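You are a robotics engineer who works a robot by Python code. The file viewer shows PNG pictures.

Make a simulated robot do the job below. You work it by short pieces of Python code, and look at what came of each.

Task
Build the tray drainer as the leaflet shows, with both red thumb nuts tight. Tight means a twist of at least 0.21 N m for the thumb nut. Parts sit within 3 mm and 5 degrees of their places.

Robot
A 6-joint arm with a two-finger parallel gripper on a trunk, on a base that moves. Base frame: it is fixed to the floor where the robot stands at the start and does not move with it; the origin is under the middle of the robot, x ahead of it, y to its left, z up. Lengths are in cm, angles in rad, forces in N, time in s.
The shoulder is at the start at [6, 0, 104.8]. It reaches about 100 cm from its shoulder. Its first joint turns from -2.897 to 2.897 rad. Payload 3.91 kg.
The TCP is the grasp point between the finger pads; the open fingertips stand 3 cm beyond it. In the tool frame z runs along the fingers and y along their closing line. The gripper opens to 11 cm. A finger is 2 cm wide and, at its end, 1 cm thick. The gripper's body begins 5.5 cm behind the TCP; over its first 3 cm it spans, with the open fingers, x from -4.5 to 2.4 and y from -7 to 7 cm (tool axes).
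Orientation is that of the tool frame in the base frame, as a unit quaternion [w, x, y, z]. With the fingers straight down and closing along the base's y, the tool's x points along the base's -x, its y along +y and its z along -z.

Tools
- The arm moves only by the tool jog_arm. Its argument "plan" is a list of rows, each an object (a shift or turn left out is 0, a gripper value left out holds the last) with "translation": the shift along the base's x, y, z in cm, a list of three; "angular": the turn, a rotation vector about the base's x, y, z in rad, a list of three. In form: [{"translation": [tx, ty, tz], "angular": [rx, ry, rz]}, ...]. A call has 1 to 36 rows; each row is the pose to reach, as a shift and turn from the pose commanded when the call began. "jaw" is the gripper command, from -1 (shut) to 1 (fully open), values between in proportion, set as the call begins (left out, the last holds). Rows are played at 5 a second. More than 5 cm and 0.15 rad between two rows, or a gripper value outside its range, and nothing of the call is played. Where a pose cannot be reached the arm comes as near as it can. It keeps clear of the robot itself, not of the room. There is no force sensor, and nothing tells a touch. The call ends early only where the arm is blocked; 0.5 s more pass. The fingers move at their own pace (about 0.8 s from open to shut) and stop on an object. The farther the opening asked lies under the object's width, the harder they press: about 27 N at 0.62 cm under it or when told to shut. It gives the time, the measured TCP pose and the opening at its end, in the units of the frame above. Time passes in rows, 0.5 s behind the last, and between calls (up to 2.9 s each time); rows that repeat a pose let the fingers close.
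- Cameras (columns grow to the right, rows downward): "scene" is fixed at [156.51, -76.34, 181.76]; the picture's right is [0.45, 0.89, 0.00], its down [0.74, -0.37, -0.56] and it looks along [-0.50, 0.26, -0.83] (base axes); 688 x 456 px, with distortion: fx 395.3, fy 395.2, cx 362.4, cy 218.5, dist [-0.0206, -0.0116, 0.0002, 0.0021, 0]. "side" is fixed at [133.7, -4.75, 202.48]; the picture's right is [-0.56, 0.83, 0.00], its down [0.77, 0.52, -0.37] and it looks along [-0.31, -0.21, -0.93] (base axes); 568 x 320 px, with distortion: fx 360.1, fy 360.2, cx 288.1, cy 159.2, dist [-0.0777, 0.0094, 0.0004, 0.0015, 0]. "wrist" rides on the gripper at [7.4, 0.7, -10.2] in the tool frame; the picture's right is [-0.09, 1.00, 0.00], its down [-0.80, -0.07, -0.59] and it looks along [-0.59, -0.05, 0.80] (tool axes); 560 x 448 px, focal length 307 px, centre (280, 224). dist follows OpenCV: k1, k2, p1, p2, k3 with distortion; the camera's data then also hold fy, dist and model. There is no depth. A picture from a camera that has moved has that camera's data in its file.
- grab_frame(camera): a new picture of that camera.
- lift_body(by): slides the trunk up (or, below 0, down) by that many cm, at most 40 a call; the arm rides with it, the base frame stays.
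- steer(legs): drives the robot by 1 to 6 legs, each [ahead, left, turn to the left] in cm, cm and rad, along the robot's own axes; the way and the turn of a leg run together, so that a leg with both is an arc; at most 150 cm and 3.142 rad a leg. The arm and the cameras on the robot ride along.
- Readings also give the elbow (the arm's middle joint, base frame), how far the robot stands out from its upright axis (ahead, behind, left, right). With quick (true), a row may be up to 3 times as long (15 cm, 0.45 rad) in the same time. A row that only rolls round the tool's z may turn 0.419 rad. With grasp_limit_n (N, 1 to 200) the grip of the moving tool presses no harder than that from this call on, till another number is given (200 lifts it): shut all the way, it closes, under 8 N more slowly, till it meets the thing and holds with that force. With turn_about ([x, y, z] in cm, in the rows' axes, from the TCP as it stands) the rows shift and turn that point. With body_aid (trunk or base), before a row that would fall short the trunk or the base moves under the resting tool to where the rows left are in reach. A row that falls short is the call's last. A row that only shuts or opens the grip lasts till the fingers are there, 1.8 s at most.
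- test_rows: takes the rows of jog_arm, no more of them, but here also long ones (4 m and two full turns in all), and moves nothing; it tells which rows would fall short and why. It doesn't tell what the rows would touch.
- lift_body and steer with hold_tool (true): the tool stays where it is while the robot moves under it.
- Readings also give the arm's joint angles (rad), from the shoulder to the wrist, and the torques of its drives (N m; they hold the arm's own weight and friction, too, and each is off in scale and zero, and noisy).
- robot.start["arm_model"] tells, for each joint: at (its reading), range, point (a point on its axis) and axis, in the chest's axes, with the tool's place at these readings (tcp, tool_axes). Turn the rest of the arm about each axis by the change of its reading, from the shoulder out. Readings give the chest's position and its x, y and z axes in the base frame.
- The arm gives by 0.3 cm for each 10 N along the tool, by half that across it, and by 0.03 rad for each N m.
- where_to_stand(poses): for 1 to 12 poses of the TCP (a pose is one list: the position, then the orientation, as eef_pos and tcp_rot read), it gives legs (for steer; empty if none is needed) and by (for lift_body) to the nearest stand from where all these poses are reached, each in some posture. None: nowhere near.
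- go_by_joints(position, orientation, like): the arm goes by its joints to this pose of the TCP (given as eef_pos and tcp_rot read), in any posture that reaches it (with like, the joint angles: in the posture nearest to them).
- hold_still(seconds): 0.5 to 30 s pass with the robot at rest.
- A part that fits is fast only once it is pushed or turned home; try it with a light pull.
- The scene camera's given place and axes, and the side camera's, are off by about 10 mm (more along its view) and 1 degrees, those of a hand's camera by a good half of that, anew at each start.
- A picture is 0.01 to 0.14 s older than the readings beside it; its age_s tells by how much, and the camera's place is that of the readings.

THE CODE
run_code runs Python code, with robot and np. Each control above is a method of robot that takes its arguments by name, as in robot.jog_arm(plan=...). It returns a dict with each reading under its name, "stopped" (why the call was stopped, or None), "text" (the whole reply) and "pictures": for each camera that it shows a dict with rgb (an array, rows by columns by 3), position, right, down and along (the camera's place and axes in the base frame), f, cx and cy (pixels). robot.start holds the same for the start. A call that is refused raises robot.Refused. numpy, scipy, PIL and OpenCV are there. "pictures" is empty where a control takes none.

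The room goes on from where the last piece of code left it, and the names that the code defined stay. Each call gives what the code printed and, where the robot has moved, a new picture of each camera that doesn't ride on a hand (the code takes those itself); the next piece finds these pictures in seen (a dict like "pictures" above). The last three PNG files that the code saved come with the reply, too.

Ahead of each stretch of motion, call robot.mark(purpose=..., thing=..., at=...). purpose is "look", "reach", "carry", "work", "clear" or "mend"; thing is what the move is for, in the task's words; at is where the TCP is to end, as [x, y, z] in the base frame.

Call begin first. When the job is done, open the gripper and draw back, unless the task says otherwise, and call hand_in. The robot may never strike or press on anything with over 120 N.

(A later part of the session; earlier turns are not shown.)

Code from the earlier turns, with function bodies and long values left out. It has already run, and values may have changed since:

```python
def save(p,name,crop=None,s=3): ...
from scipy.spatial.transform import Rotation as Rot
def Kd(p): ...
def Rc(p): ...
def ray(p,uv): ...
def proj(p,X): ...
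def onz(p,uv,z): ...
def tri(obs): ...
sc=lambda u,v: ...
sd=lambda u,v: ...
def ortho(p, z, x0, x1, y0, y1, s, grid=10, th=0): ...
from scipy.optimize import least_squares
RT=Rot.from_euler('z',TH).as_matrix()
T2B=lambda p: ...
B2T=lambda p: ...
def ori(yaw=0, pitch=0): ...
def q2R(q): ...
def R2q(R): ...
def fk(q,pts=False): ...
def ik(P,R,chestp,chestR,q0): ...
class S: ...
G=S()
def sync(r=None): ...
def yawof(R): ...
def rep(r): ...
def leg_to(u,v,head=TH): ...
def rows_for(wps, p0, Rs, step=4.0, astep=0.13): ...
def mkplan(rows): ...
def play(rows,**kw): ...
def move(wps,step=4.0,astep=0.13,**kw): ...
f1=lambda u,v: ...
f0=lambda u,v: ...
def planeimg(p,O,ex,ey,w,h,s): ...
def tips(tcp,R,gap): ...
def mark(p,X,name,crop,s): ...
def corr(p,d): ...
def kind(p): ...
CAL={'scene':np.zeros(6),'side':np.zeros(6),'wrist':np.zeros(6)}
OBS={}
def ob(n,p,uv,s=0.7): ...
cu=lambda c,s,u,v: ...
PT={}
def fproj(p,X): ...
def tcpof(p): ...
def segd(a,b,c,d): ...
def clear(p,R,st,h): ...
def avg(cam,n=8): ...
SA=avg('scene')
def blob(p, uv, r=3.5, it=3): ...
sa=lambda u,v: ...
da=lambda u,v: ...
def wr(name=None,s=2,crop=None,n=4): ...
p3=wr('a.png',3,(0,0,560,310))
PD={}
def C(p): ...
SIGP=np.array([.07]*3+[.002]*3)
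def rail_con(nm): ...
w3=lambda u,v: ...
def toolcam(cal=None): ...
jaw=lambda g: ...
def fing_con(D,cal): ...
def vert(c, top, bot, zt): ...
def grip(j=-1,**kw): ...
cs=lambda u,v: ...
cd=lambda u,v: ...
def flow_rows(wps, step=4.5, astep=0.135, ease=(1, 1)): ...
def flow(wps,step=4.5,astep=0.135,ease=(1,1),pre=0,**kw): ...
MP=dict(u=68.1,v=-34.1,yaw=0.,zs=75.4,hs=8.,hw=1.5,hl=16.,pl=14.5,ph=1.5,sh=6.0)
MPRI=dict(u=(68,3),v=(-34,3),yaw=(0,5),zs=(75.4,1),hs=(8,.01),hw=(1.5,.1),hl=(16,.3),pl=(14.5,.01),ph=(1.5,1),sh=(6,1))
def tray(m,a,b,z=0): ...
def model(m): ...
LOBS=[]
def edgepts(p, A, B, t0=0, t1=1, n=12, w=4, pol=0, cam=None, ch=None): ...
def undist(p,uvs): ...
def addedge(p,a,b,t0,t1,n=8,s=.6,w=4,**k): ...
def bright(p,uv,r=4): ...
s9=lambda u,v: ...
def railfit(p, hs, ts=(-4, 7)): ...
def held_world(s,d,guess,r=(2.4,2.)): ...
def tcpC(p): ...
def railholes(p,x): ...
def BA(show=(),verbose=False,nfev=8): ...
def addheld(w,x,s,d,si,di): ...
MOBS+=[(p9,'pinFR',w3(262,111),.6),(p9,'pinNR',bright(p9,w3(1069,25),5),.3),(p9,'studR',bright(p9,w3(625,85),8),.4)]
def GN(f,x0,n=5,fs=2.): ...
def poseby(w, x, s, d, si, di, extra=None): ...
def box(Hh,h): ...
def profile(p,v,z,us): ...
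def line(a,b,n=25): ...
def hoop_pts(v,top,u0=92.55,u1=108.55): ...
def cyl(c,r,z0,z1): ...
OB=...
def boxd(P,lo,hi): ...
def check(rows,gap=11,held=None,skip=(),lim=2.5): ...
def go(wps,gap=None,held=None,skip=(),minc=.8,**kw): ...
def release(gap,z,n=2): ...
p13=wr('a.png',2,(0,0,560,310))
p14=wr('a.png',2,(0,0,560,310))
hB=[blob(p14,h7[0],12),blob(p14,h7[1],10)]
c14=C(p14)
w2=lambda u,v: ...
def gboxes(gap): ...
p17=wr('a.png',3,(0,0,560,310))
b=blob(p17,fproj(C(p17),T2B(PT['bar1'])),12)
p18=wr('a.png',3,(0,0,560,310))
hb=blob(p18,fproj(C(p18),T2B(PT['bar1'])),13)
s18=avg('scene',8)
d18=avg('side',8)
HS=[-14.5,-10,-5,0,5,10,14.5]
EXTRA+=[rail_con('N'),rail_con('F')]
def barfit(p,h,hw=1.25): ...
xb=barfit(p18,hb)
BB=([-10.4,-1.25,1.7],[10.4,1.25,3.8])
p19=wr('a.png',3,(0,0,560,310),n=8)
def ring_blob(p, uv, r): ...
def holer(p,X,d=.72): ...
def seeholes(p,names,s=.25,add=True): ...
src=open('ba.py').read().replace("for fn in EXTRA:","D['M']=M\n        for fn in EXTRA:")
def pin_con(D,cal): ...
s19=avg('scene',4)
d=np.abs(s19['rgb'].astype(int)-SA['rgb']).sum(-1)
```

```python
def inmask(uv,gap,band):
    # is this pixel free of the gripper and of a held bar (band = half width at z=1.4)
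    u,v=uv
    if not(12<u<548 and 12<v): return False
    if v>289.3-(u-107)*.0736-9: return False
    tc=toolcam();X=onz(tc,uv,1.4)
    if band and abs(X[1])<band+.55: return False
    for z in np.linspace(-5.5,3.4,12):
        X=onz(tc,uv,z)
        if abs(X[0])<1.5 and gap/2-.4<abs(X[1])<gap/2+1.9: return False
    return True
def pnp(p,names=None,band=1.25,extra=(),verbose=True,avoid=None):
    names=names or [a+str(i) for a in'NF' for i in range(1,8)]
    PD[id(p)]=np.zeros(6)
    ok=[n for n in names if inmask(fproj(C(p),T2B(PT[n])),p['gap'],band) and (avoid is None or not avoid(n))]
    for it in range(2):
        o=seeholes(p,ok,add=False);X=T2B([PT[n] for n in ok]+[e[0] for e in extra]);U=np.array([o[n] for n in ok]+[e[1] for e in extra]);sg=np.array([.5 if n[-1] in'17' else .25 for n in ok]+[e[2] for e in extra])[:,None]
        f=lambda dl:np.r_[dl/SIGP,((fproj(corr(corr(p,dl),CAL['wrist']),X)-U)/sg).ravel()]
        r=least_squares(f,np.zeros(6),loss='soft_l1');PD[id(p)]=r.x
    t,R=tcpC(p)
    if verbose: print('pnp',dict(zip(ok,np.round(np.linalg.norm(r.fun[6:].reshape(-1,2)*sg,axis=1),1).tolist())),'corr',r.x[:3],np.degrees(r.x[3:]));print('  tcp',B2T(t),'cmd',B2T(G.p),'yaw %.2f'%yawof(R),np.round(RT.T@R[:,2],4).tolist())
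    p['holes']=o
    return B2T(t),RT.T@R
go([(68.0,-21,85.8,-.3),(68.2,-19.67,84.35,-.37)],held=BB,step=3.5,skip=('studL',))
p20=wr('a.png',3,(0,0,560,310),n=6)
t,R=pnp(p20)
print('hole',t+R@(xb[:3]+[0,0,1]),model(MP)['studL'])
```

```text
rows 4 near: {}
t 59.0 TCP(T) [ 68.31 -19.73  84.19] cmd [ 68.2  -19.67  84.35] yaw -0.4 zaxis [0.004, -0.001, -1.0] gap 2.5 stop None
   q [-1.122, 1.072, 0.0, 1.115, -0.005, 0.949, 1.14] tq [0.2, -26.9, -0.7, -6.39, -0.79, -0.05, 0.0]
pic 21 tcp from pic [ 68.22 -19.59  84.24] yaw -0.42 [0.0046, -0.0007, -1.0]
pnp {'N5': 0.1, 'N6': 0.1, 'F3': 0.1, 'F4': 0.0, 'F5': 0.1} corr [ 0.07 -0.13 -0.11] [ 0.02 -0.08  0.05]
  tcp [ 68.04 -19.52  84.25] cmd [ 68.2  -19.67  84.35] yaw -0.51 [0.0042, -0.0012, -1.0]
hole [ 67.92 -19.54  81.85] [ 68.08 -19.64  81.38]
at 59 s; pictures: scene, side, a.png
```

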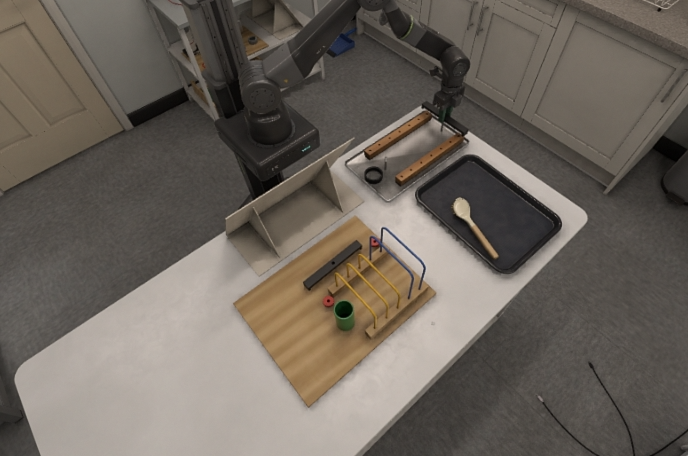

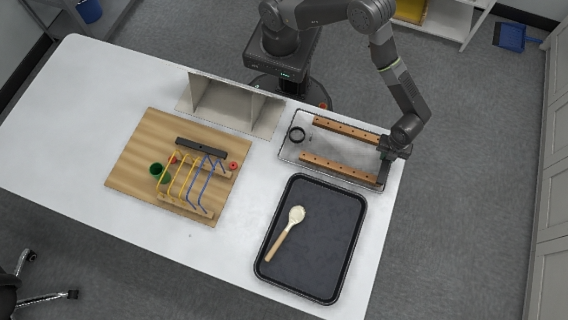

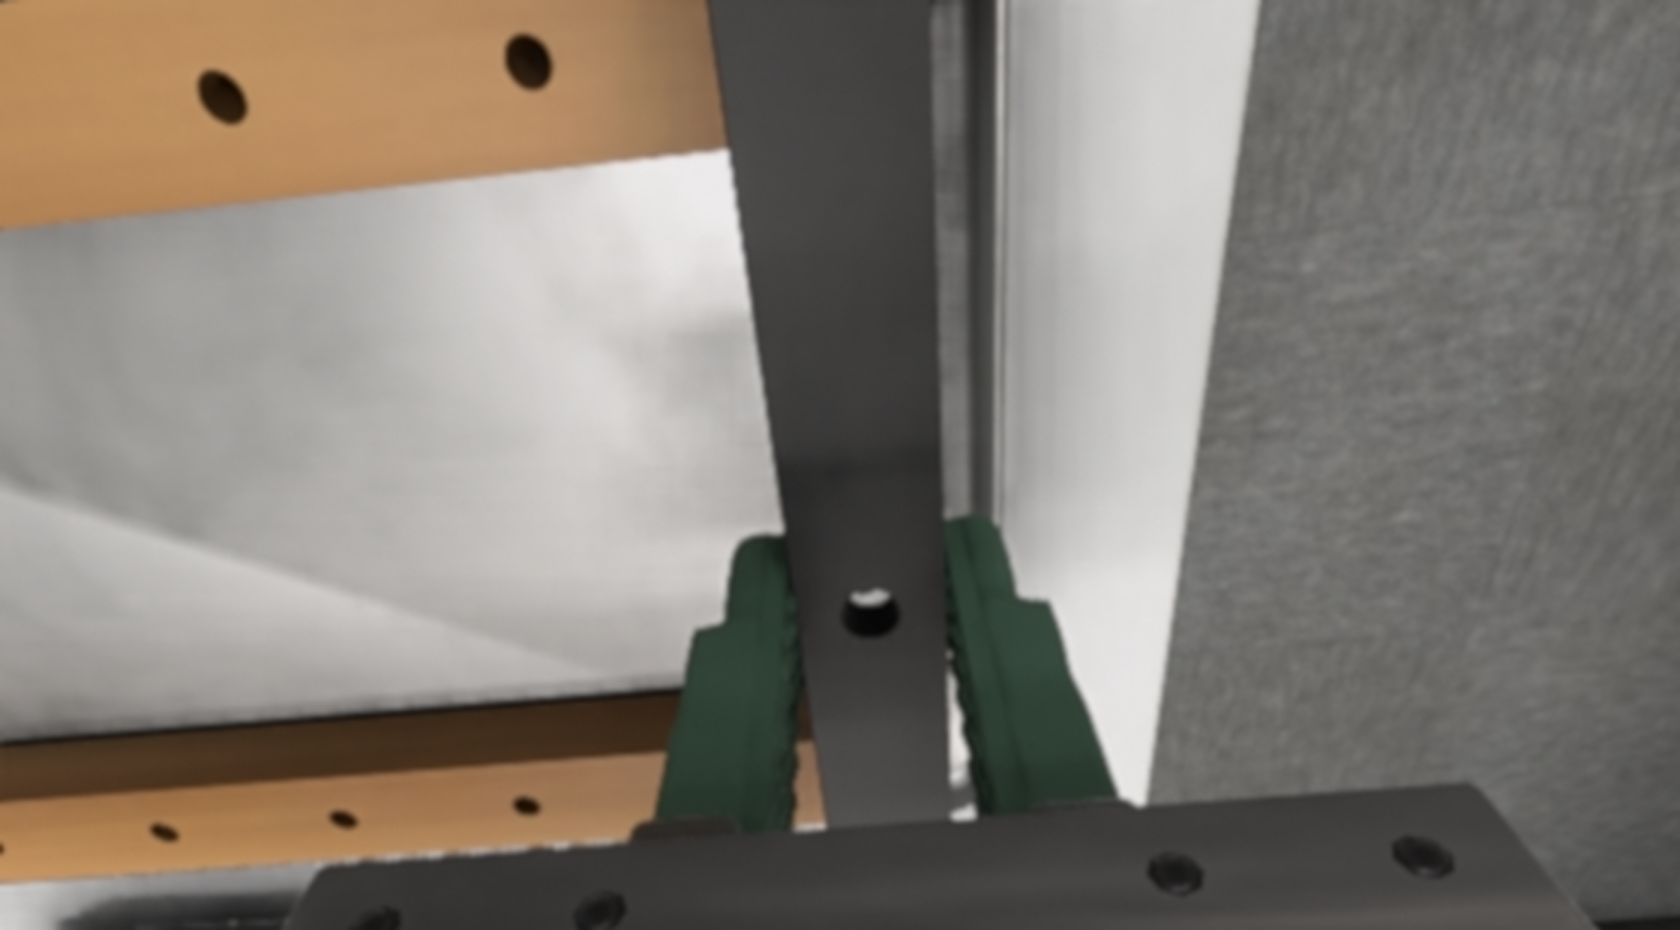

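```python
move([((68.36,-19.77,84.2),ori(-.25,-.1)),((68.36,-19.77,83.2),None,.35)])
p21=wr('a.png',6,(200,120,380,290),n=4)
t,R=pnp(p21)
print('hole',t+R@(xb[:3]+[0,0,1]),model(MP)['studL'])
```

```text
t 60.1 TCP(T) [ 68.34 -19.72  83.16] cmd [ 68.36 -19.77  83.2 ] yaw -0.4 zaxis [-0.002, 0.0, -1.0] gap 2.5 stop None
   q [-1.119, 1.089, 0.0, 1.112, 0.002, 0.939, 1.131] tq [2.01, -26.17, -1.02, -7.45, -1.61, -0.42, 0.09]
pic 22 tcp from pic [ 68.23 -19.68  83.2 ] yaw -0.34 [-0.0029, -0.0025, -1.0]
pnp {'N5': 0.1, 'N6': 0.1} corr [ 0.07 -0.11 -0.1 ] [ 0.07 -0.02  0.07]
  tcp [ 68.08 -19.6   83.21] cmd [ 68.36 -19.77  83.2 ] yaw -0.41 [-0.004, -0.002, -1.0]
hole [ 67.93 -19.62  80.81] [ 68.08 -19.64  81.38]
at 60 s; pictures: scene, side, a.png
```

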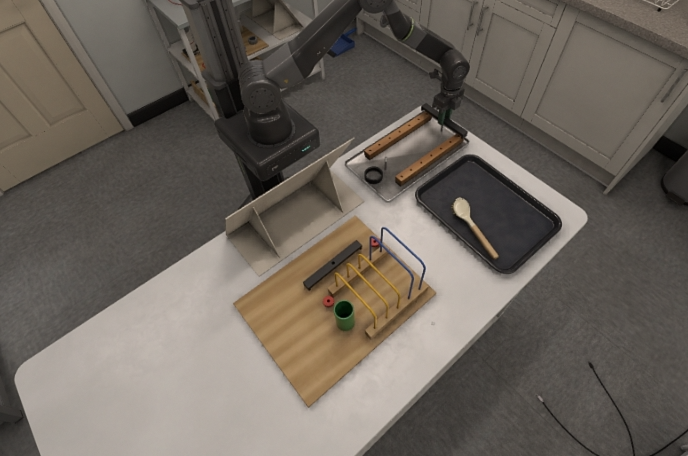

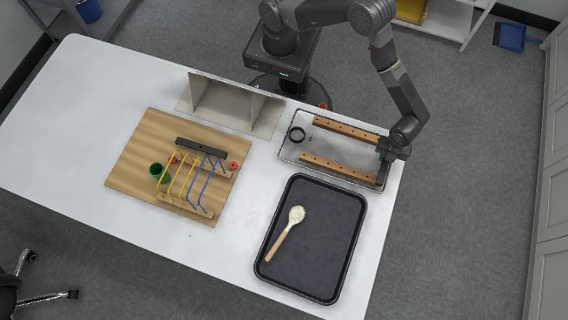

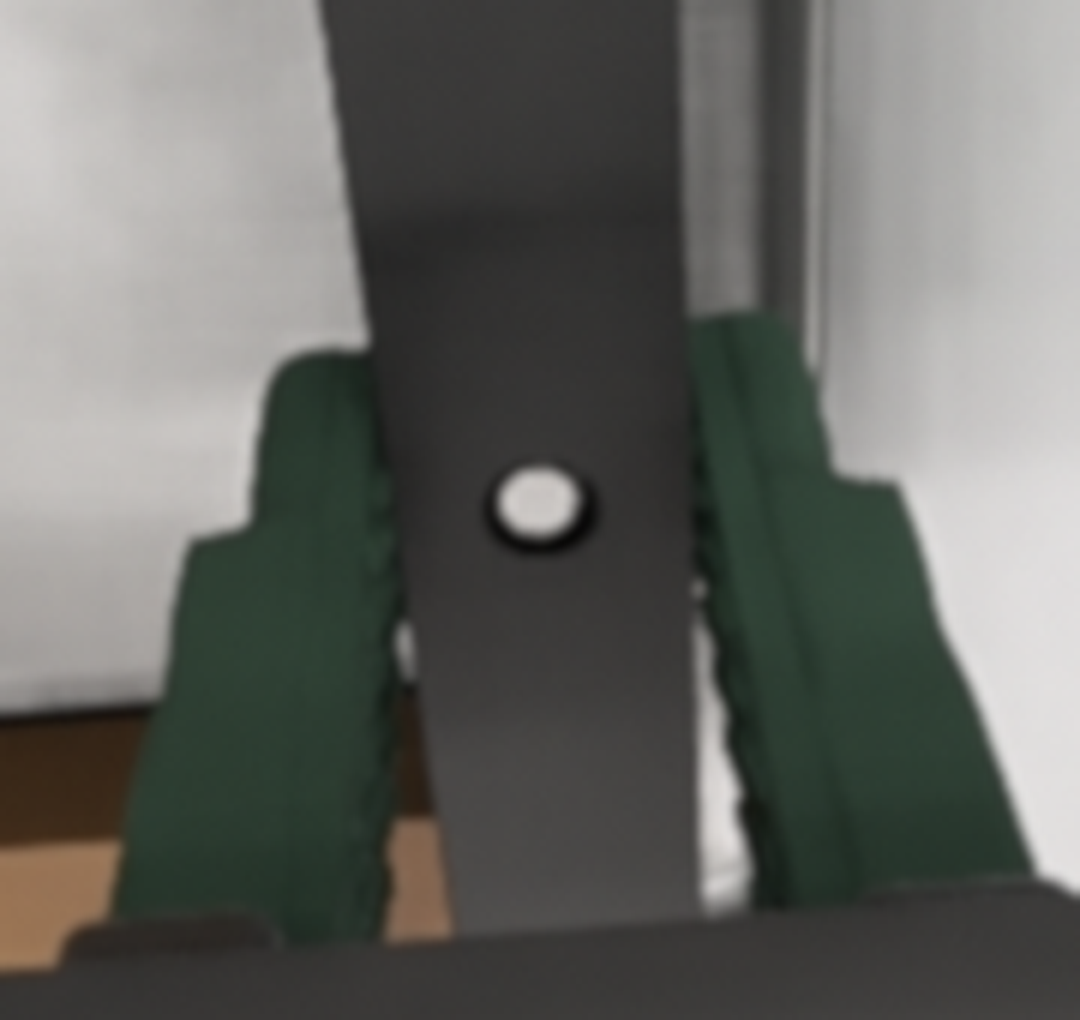

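```python
robot.mark(purpose='work',thing='first clamp bar',at=[float(x) for x in T2B((68.3,-19.75,80.7))])
move([((68.32,-19.75,80.3),ori(-.3,0),.6)])
p22=wr('a.png',3,(0,0,560,310),n=4)
t,R=pnp(p22)
print('bar top',t+R@(xb[:3]))
s22=avg('scene',6);d22=avg('side',6);save(s22,'b.png',(400,85,480,165),12);save(d22,'c.png',(355,125,410,195),14)
```

```text
t 61.2 TCP(T) [ 68.35 -19.49  81.04] cmd [ 68.32 -19.75  80.3 ] yaw -0.4 zaxis [0.0, 0.0, -1.0] gap 2.49 stop None
   q [-1.119, 1.131, 0.0, 1.101, 0.0, 0.909, 1.133] tq [2.84, -15.33, -1.25, -2.85, -0.75, -0.95, 0.09]
pic 23 tcp from pic [ 68.21 -19.62  81.06] yaw -0.42 [-0.0009, -0.0017, -1.0]
pnp {'N5': 0.0, 'N6': 0.1} corr [ 0.07 -0.08 -0.06] [ 0.04 -0.    0.03]
  tcp [ 68.11 -19.54  81.06] cmd [ 68.32 -19.75  80.3 ] yaw -0.45 [-0.0016, -0.0013, -1.0]
bar top [ 67.97 -19.56  79.67]
at 61 s; pictures: scene, side, a.png, b.png, c.png
```

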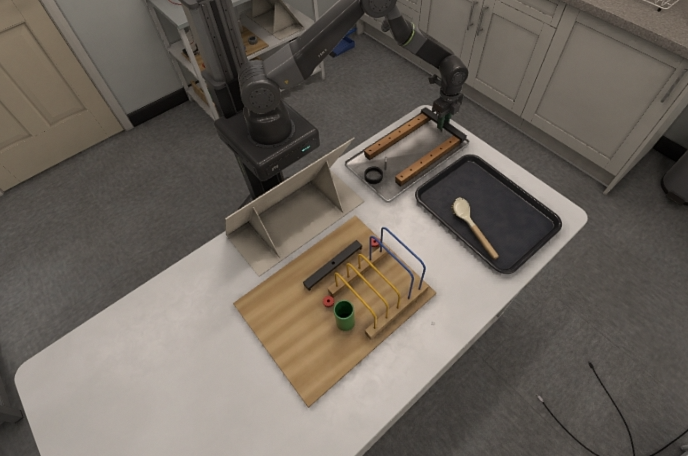

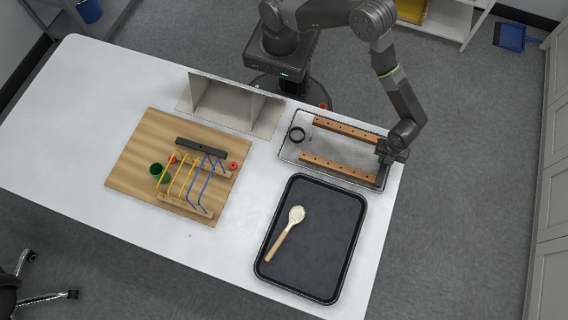

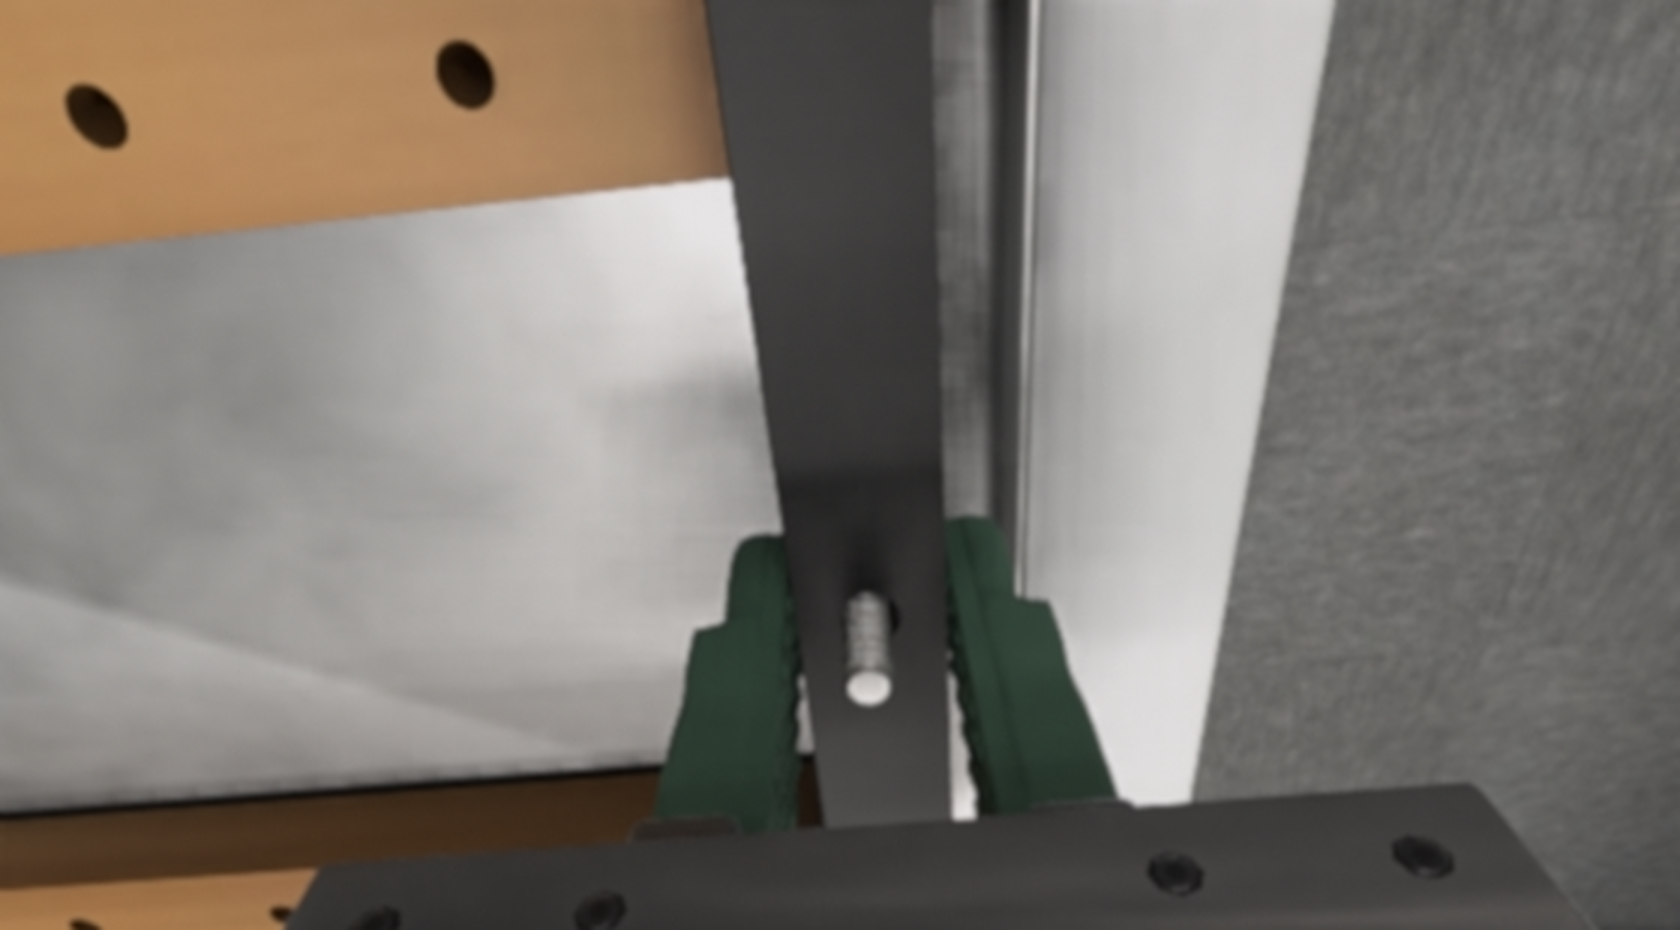

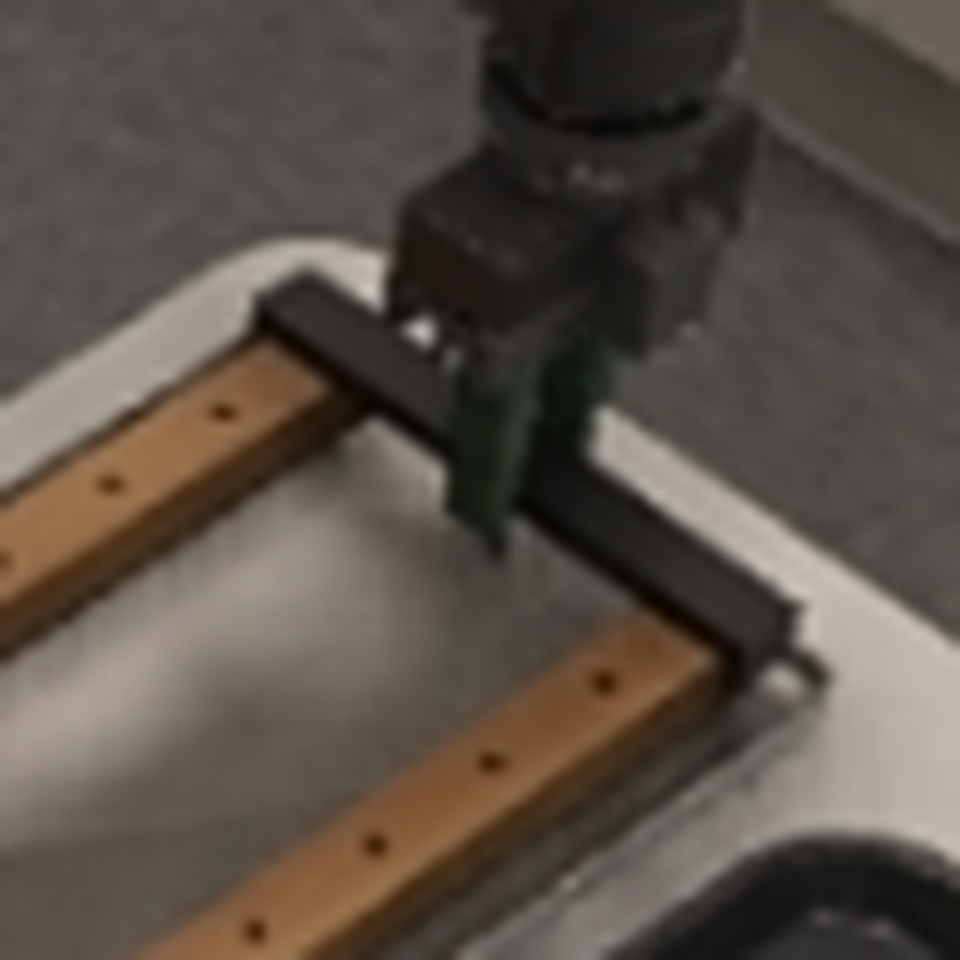

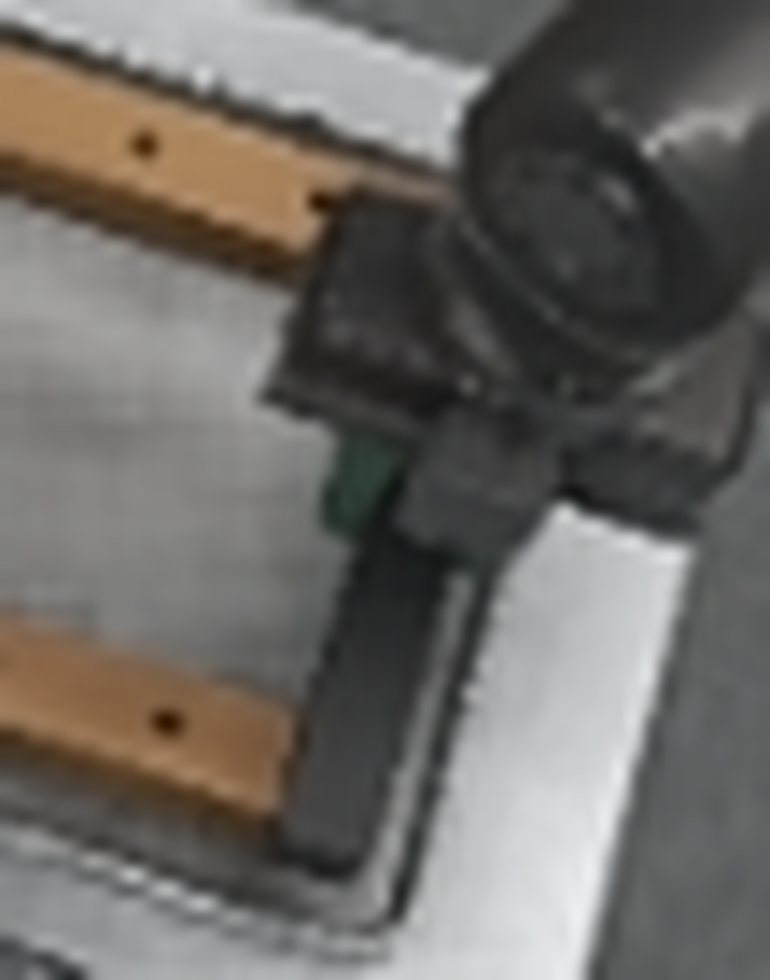

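```python
robot.mark(purpose='clear',thing='first clamp bar',at=[float(x) for x in T2B((68.2,-19.6,87))])
move([((68.22,-19.62,81.0),None)],jaw=jaw(4.2))
robot.mark(purpose='reach',thing='second clamp bar',at=[float(x) for x in T2B((85.6,-86.6,79.6))])
OB['barL']=np.concatenate([line([57.7,v,79.4],[78.3,v,79.4]) for v in(-20.9,-19.6,-18.3)])
go([(68.3,-19.8,85.5,0),(72,-29,89.5,14),(82,-50,90,60),(83.3,-70,89,84),(84.3,-83,87,90.5),(85.45,-86.65,83.5,91.05)],gap=4.2,skip=('studL','barL'))
p23=wr('a.png',3,(0,0,560,310))
b=blob(p23,fproj(C(p23),T2B(PT['bar2'])),12);print(b,B2T(onz(C(p23),b,77.87)),PT['bar2'])
```

```text
t 62.2 TCP(T) [ 68.36 -19.47  80.99] cmd [ 68.22 -19.62  81.  ] yaw -0.4 zaxis [-0.0, -0.002, -1.0] gap 4.22 stop None
   q [-1.121, 1.127, 0.0, 1.107, -0.002, 0.908, 1.134] tq [0.34, -26.96, -1.34, -6.58, -0.79, 0.13, 0.08]
rows 20 near: {('Y2', 'body'): (2.2, 19)}
t 67.2 TCP(T) [ 85.69 -86.63  83.53] cmd [ 85.45 -86.65  83.5 ] yaw 91.0 zaxis [-0.002, 0.003, -1.0] gap 4.22 stop None
   q [0.147, 0.929, 0.0, 1.497, 0.005, 0.716, -1.733] tq [0.34, -22.96, -1.09, -4.1, -0.76, -0.02, 0.09]
pic 24 tcp from pic [ 85.72 -86.58  83.54] yaw 91.05 [-0.0034, 0.0039, -1.0]
[284.74 168.88] [ 85.89 -86.5   77.87] [ 85.98 -86.6   77.83]
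at 67 s; pictures: scene, side, a.png
```

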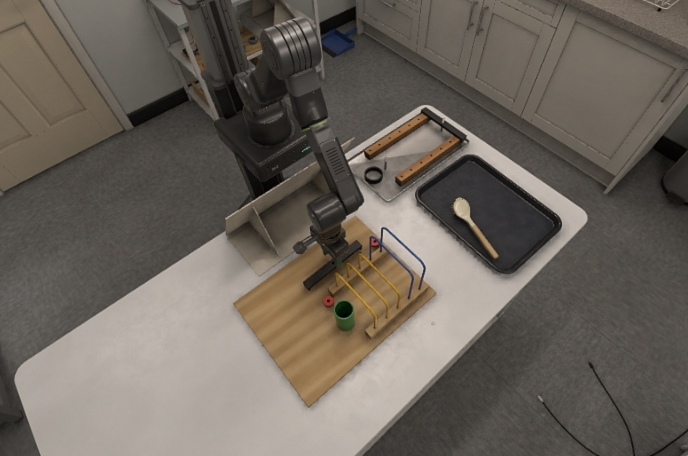

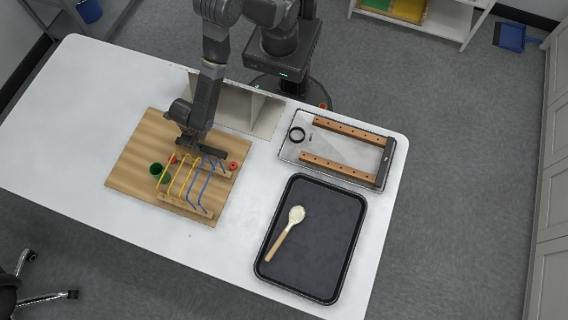

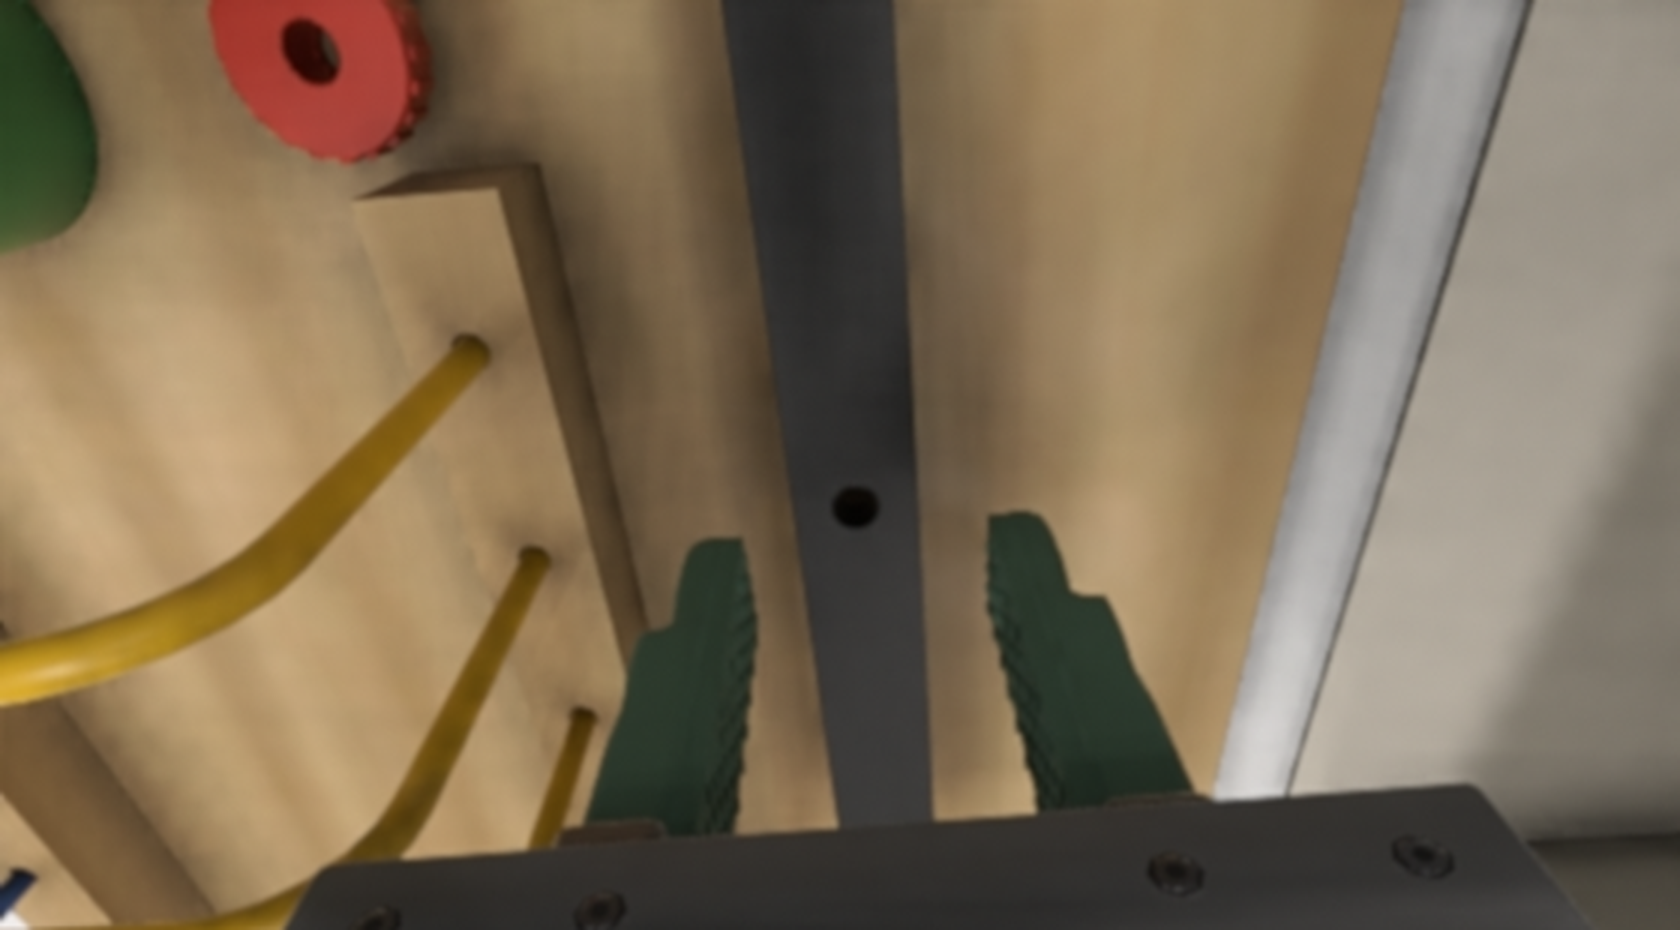

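```python
go([(85.52,-86.62,79.65,91.05)],step=1.6)
grip()
p24=wr('a.png',2,(0,0,560,310))
hb2=blob(p24,hb,13);print(hb2,hb,B2T(onz(C(p24),hb2,77.87)))
xb2=barfit(p24,hb2,1.278);xb_=barfit(p18,hb,1.278)
```

```text
rows 4 near: {('Y2', 'body'): (1.6, 3), ('Y3', 'body'): (2.2, 3)}
t 68.9 TCP(T) [ 85.59 -86.52  79.64] cmd [ 85.52 -86.62  79.65] yaw 91.0 zaxis [-0.002, 0.003, -1.0] gap 4.22 stop None
   q [0.145, 1.007, 0.0, 1.496, 0.005, 0.641, -1.733] tq [-0.21, -23.32, -1.14, -3.77, -0.67, 0.05, 0.07]
t 70.0 TCP(T) [ 85.56 -86.58  79.54] cmd [ 85.52 -86.62  79.65] yaw 91.0 zaxis [-0.001, 0.002, -1.0] gap 2.53 stop None
   q [0.145, 1.004, 0.0, 1.496, 0.003, 0.641, -1.73] tq [-0.24, -23.19, -0.76, -3.94, -0.72, -0.14, 0.09]
pic 25 tcp from pic [ 85.59 -86.61  79.62] yaw 91.03 [0.0001, 0.0018, -1.0]
[290.2  202.91] [290.3  204.23] [ 85.58 -86.59  77.87]
bar in tool [ 0.06 -0.01  1.63] [-0.47  0.03] 14.046138929107913
bar in tool [-0.03 -0.02  1.66] [0.01 0.06] 1.644253268857483
at 70 s; pictures: scene, side, a.png
```

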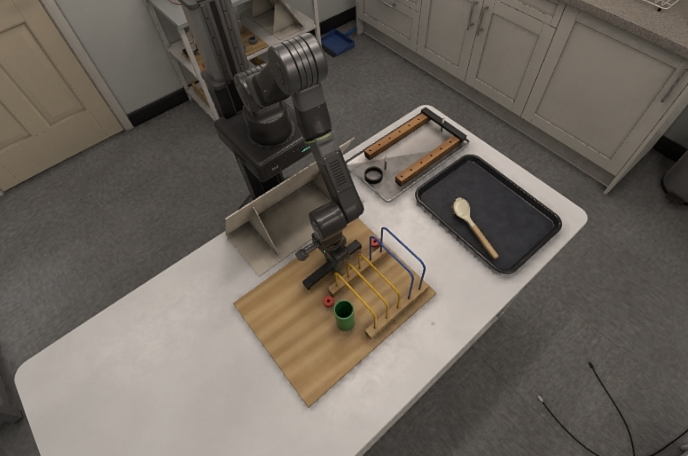

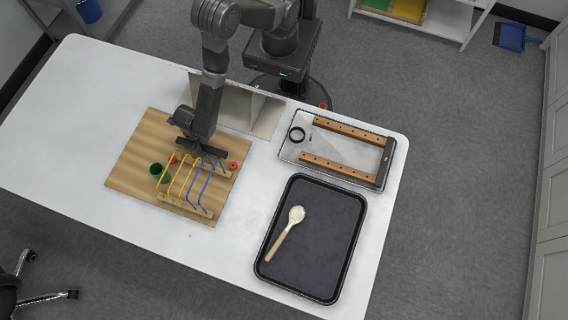

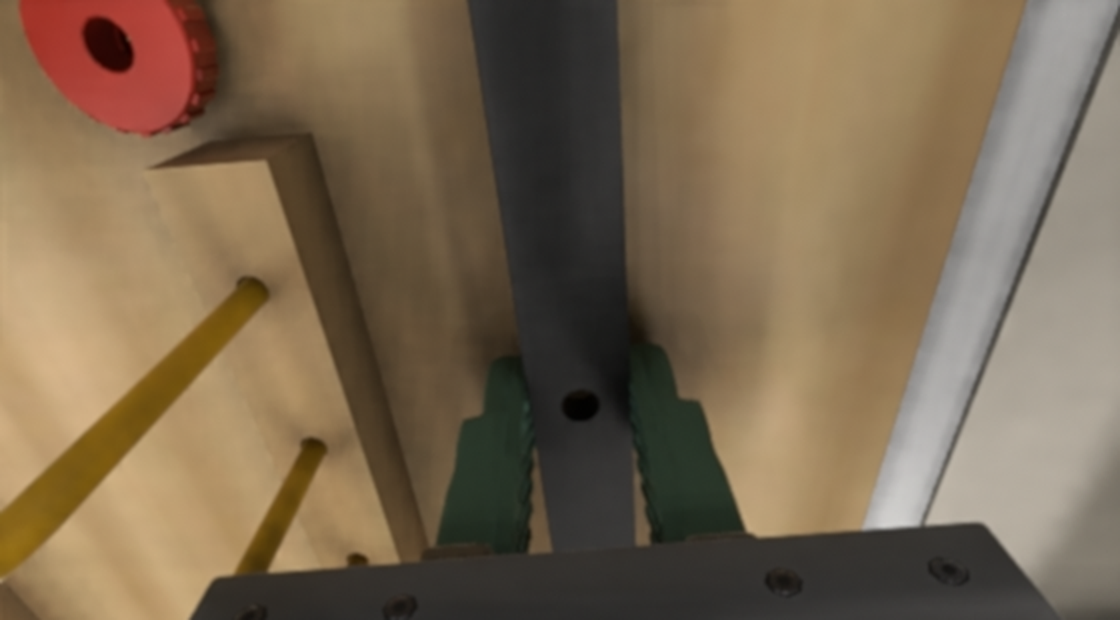

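```python
robot.mark(purpose='carry',thing='second clamp bar',at=[float(x) for x in T2B((67.95,-48.64,81.05))])
go([(85.2,-86.2,84,91),(83.5,-76,88.5,88),(82.5,-57,89.5,68),(77,-47,89,30),(69,-48,86.5,3),(68.1,-48.68,84.7,-.3)],held=BB,skip=('studR',),minc=1.2)
p25=wr('a.png',3,(0,0,560,310),n=6)
hb2=blob({'rgb':np.minimum(p25['rgb'],70)},hb2,13) if False else hb2
xb2=barfit(p25,hb2,1.278)
t,R=pnp(p25)
print('hole',t+R@(xb2[:3]+[0,0,1.15]),model(MP)['studR'],'bar yaw',yawof(RT@R@Rot.from_euler('z',xb2[3]).as_matrix()))
```

```text
rows 18 near: {('Y2', 'body'): (1.6, 0), ('Y3', 'body'): (2.2, 0)}
t 74.7 TCP(T) [ 68.09 -48.52  84.74] cmd [ 68.1  -48.68  84.7 ] yaw -0.1 zaxis [-0.001, -0.006, -1.0] gap 2.53 stop None
   q [-0.805, 0.777, 0.0, 1.852, -0.003, 0.517, 0.815] tq [0.53, -18.05, -1.24, -2.76, -0.48, -0.01, 0.02]
pic 26 tcp from pic [ 67.85 -48.53  84.62] yaw 0.01 [-0.0036, -0.0046, -1.0]
bar in tool [ 0.02 -0.03  1.71] [-0.22 -0.  ] 10.986775779229859
pnp {'F3': 0.1, 'F4': 0.1} corr [ 0.06 -0.   -0.01] [ 0.    0.05 -0.02]
  tcp [ 67.84 -48.46  84.63] cmd [ 68.1  -48.68  84.7 ] yaw 0.06 [-0.0035, -0.0041, -1.0]
hole [ 67.82 -48.5   81.77] [ 67.92 -48.64  81.38] bar yaw 0.27115706813116786
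at 75 s; pictures: scene, side, a.png
```

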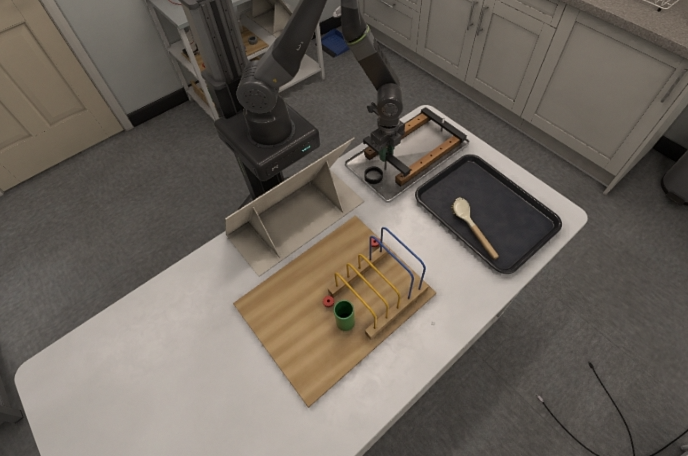

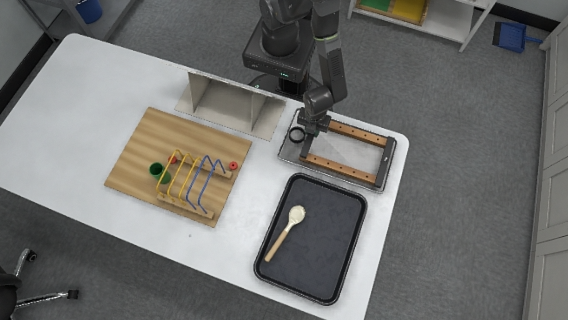

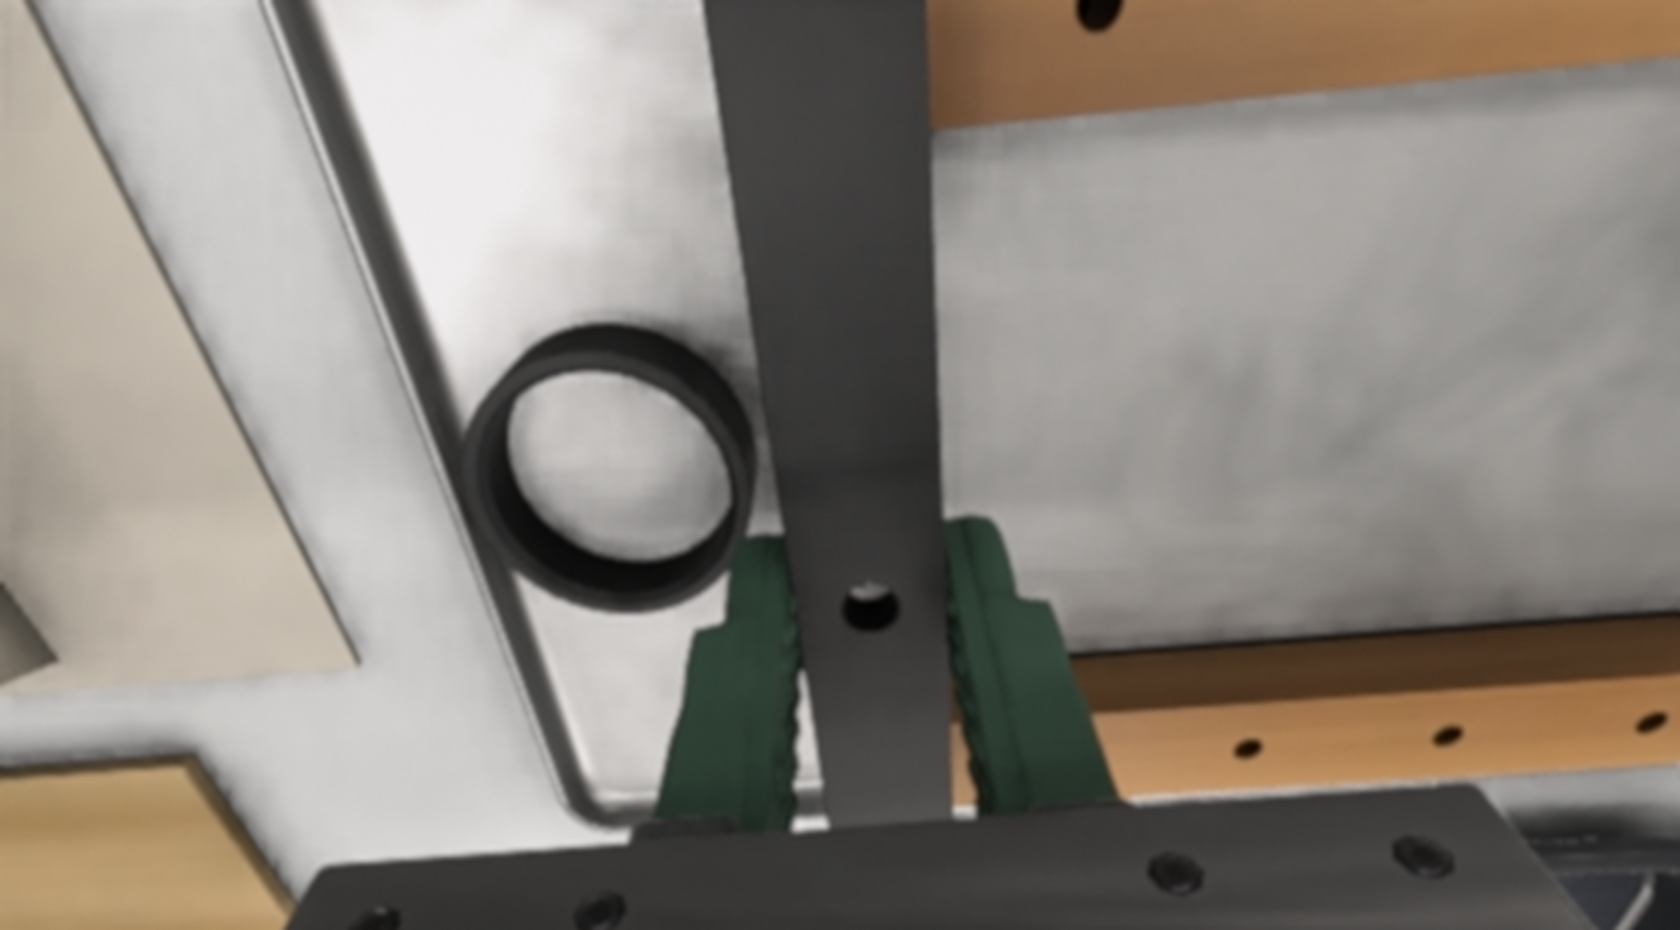

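```python
move([((68.15,-48.8,84.55),ori(-.75,.1)),((68.15,-48.8,83.4),None,.4)])
p26=wr('a.png',6,(200,120,380,290),n=4)
t,R=pnp(p26)
print('hole',t+R@(xb2[:3]+[0,0,1.15]),model(MP)['studR'])
```

```text
t 75.9 TCP(T) [ 68.29 -48.74  83.43] cmd [ 68.15 -48.8   83.4 ] yaw -0.7 zaxis [0.0, 0.0, -1.0] gap 2.53 stop None
   q [-0.798, 0.806, 0.0, 1.852, -0.003, 0.48, 0.817] tq [1.47, -20.1, -0.74, -2.9, -0.75, -0.29, -0.02]
pic 27 tcp from pic [ 68.18 -48.56  83.42] yaw -0.57 [-0.0014, -0.0006, -1.0]
pnp {'F3': 0.1, 'F4': 0.1} corr [ 0.01 -0.07 -0.03] [ 0.05  0.04 -0.05]
  tcp [ 68.1  -48.53  83.39] cmd [ 68.15 -48.8   83.4 ] yaw -0.51 [-0.0023, -0.0005, -1.0]
hole [ 68.08 -48.57  80.53] [ 67.92 -48.64  81.38]
at 76 s; pictures: scene, side, a.png
```

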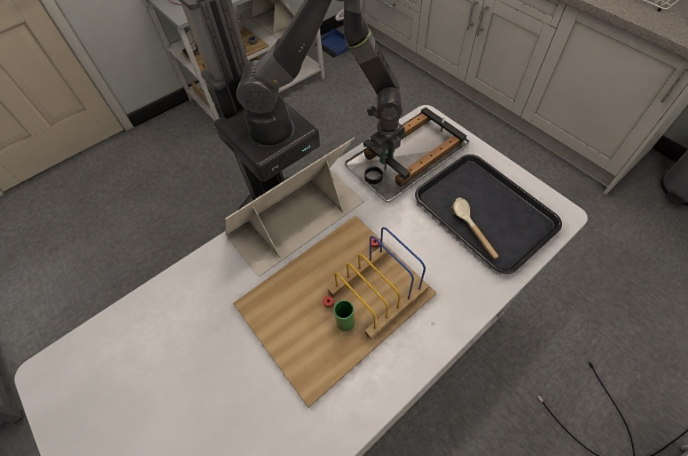

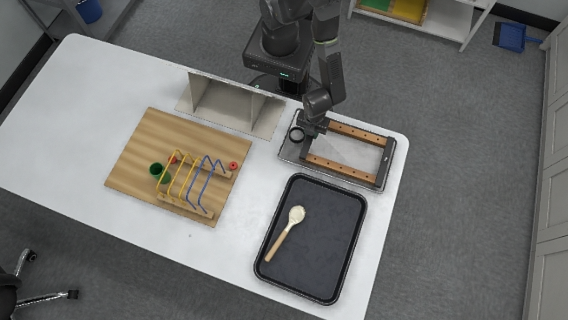

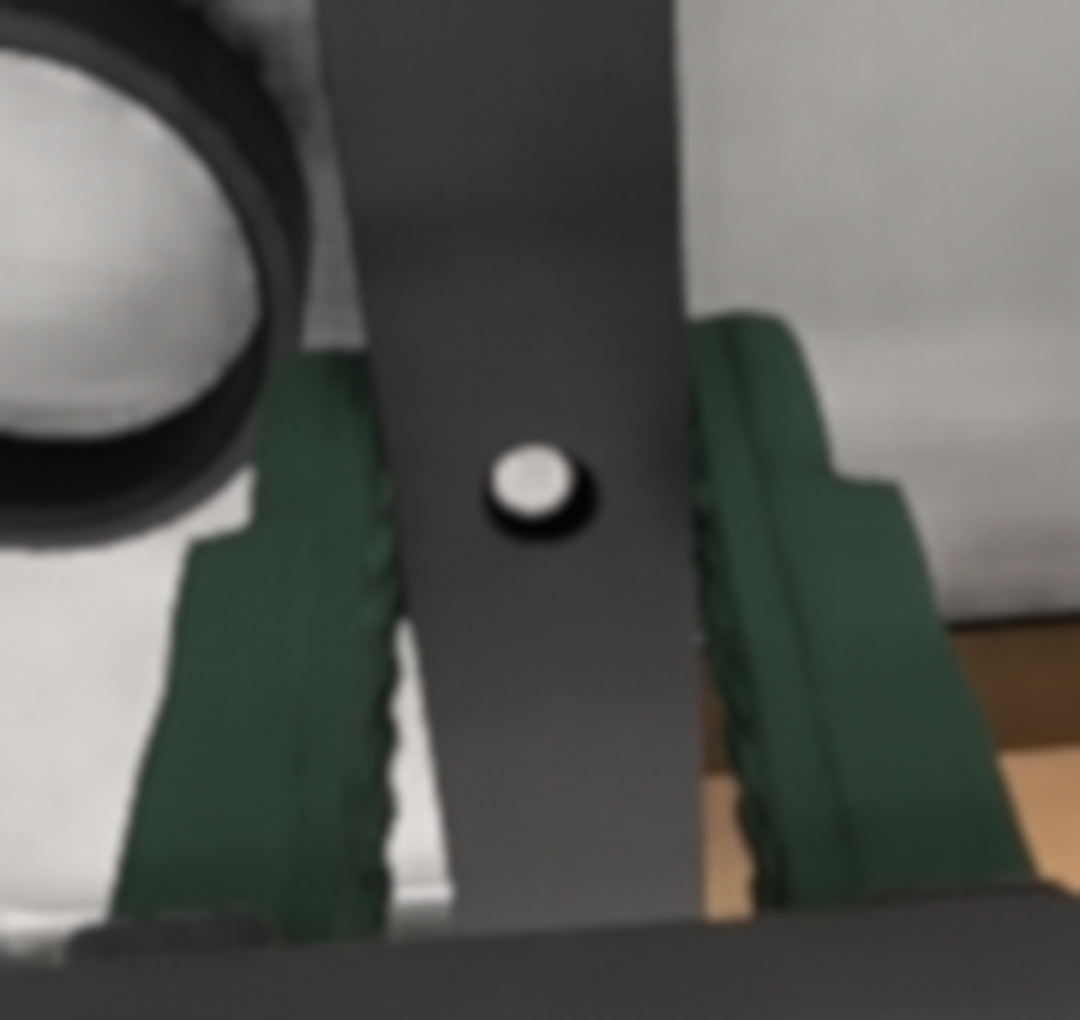

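```python
robot.mark(purpose='work',thing='second clamp bar',at=[float(x) for x in T2B((68.05,-48.75,81.05))])
move([((68.03,-48.78,80.6),ori(-.7,.05),.6)])
p27=wr('a.png',3,(0,0,560,310),n=4)
t,R=pnp(p27)
print('bar top',t+R@(xb2[:3]))
s27=avg('scene',6);d27=avg('side',6);save(s27,'b.png',(350,125,430,205),12)
c14=C(p14);z6=lambda u,v:cu((380,0),6,u,v)
for a in[(162,1175),(519,1095),(400,1001),(285,1297)]: print(B2T(onz(c14,z6(*a),77.14))-PT['nut2'])
for a in[(286,1170),(391,1145),(352,1116),(322,1200)]: print('hole',B2T(onz(c14,z6(*a),77.14))-PT['nut2'])
print('block',[B2T(onz(C(p23),w3(*a),78.3)) for a in[(357,199),(497,189),(660,800)]],[B2T(onz(C(p3),w3(*a),78.3)) for a in[(1472,295),(1441,282),(978,338)]])
ob('Y3n',p23,w3(470,349),.8);ob('Y2n',p23,w3(533,560),.8);ob('Y1n',p23,w3(583,716),.8);ob('Y3n',p17,w3(125,254),.8);ob('Y2n',p17,w3(266,490),.8);ob('Y1n',p17,w3(369,666),.8);ob('B2n',p17,w3(450,805),.8)
ob('nut2',p23,w3(311,52),.6);ob('bar2',p23,blob(p23,w3(855,507),12),.4)
seeholes(p20,['N5','N6','F3','F4','F5']);seeholes(p22,['N5','N6']);seeholes(p25,['F3','F4']);MOBS.append((p22,'studL',w3(868,687),.5))
BA(show=('nut','Y','B1n','B2n','N4','F4'))
print(model(MP)['studL'],model(MP)['studR'])
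```

```text
t 77.2 TCP(T) [ 68.01 -48.72  81.21] cmd [ 68.03 -48.78  80.6 ] yaw -0.7 zaxis [0.004, 0.003, -1.0] gap 2.53 stop None
   q [-0.799, 0.864, 0.0, 1.854, 0.002, 0.419, 0.813] tq [0.43, -11.2, -0.98, -0.81, -0.25, -0.18, 0.04]
pic 28 tcp from pic [ 67.9  -48.72  81.21] yaw -0.59 [-0.0, 0.0027, -1.0]
Traceback (most recent call last):
  File "code49", line 5, in <module>
    t,R=pnp(p27)
        ~~~^^^^^
  File "code42", line 18, in pnp
    o=seeholes(p,ok,add=False);X=T2B([PT[n] for n in ok]+[e[0] for e in extra]);U=np.array([o[n] for n in ok]+[e[1] for e in extra]);sg=np.array([.5 if n[-1] in'17' else .25 for n in ok]+[e[2] for e in extra])[:,None]
                                 ~~~^^^^^^^^^^^^^^^^^^^^^^^^^^^^^^^^^^^^^^^^^^^
  File "code4", line 5, in <lambda>
    T2B=lambda p: np.array(p,float)@RT.T
                  ~~~~~~~~~~~~~~~~~^~~~~
ValueError: matmul: Input operand 1 has a mismatch in its core dimension 0, with gufunc signature (n?,k),(k,m?)->(n?,m?) (size 3 is different from 0)
at 77 s; pictures: scene, side, a.png
```

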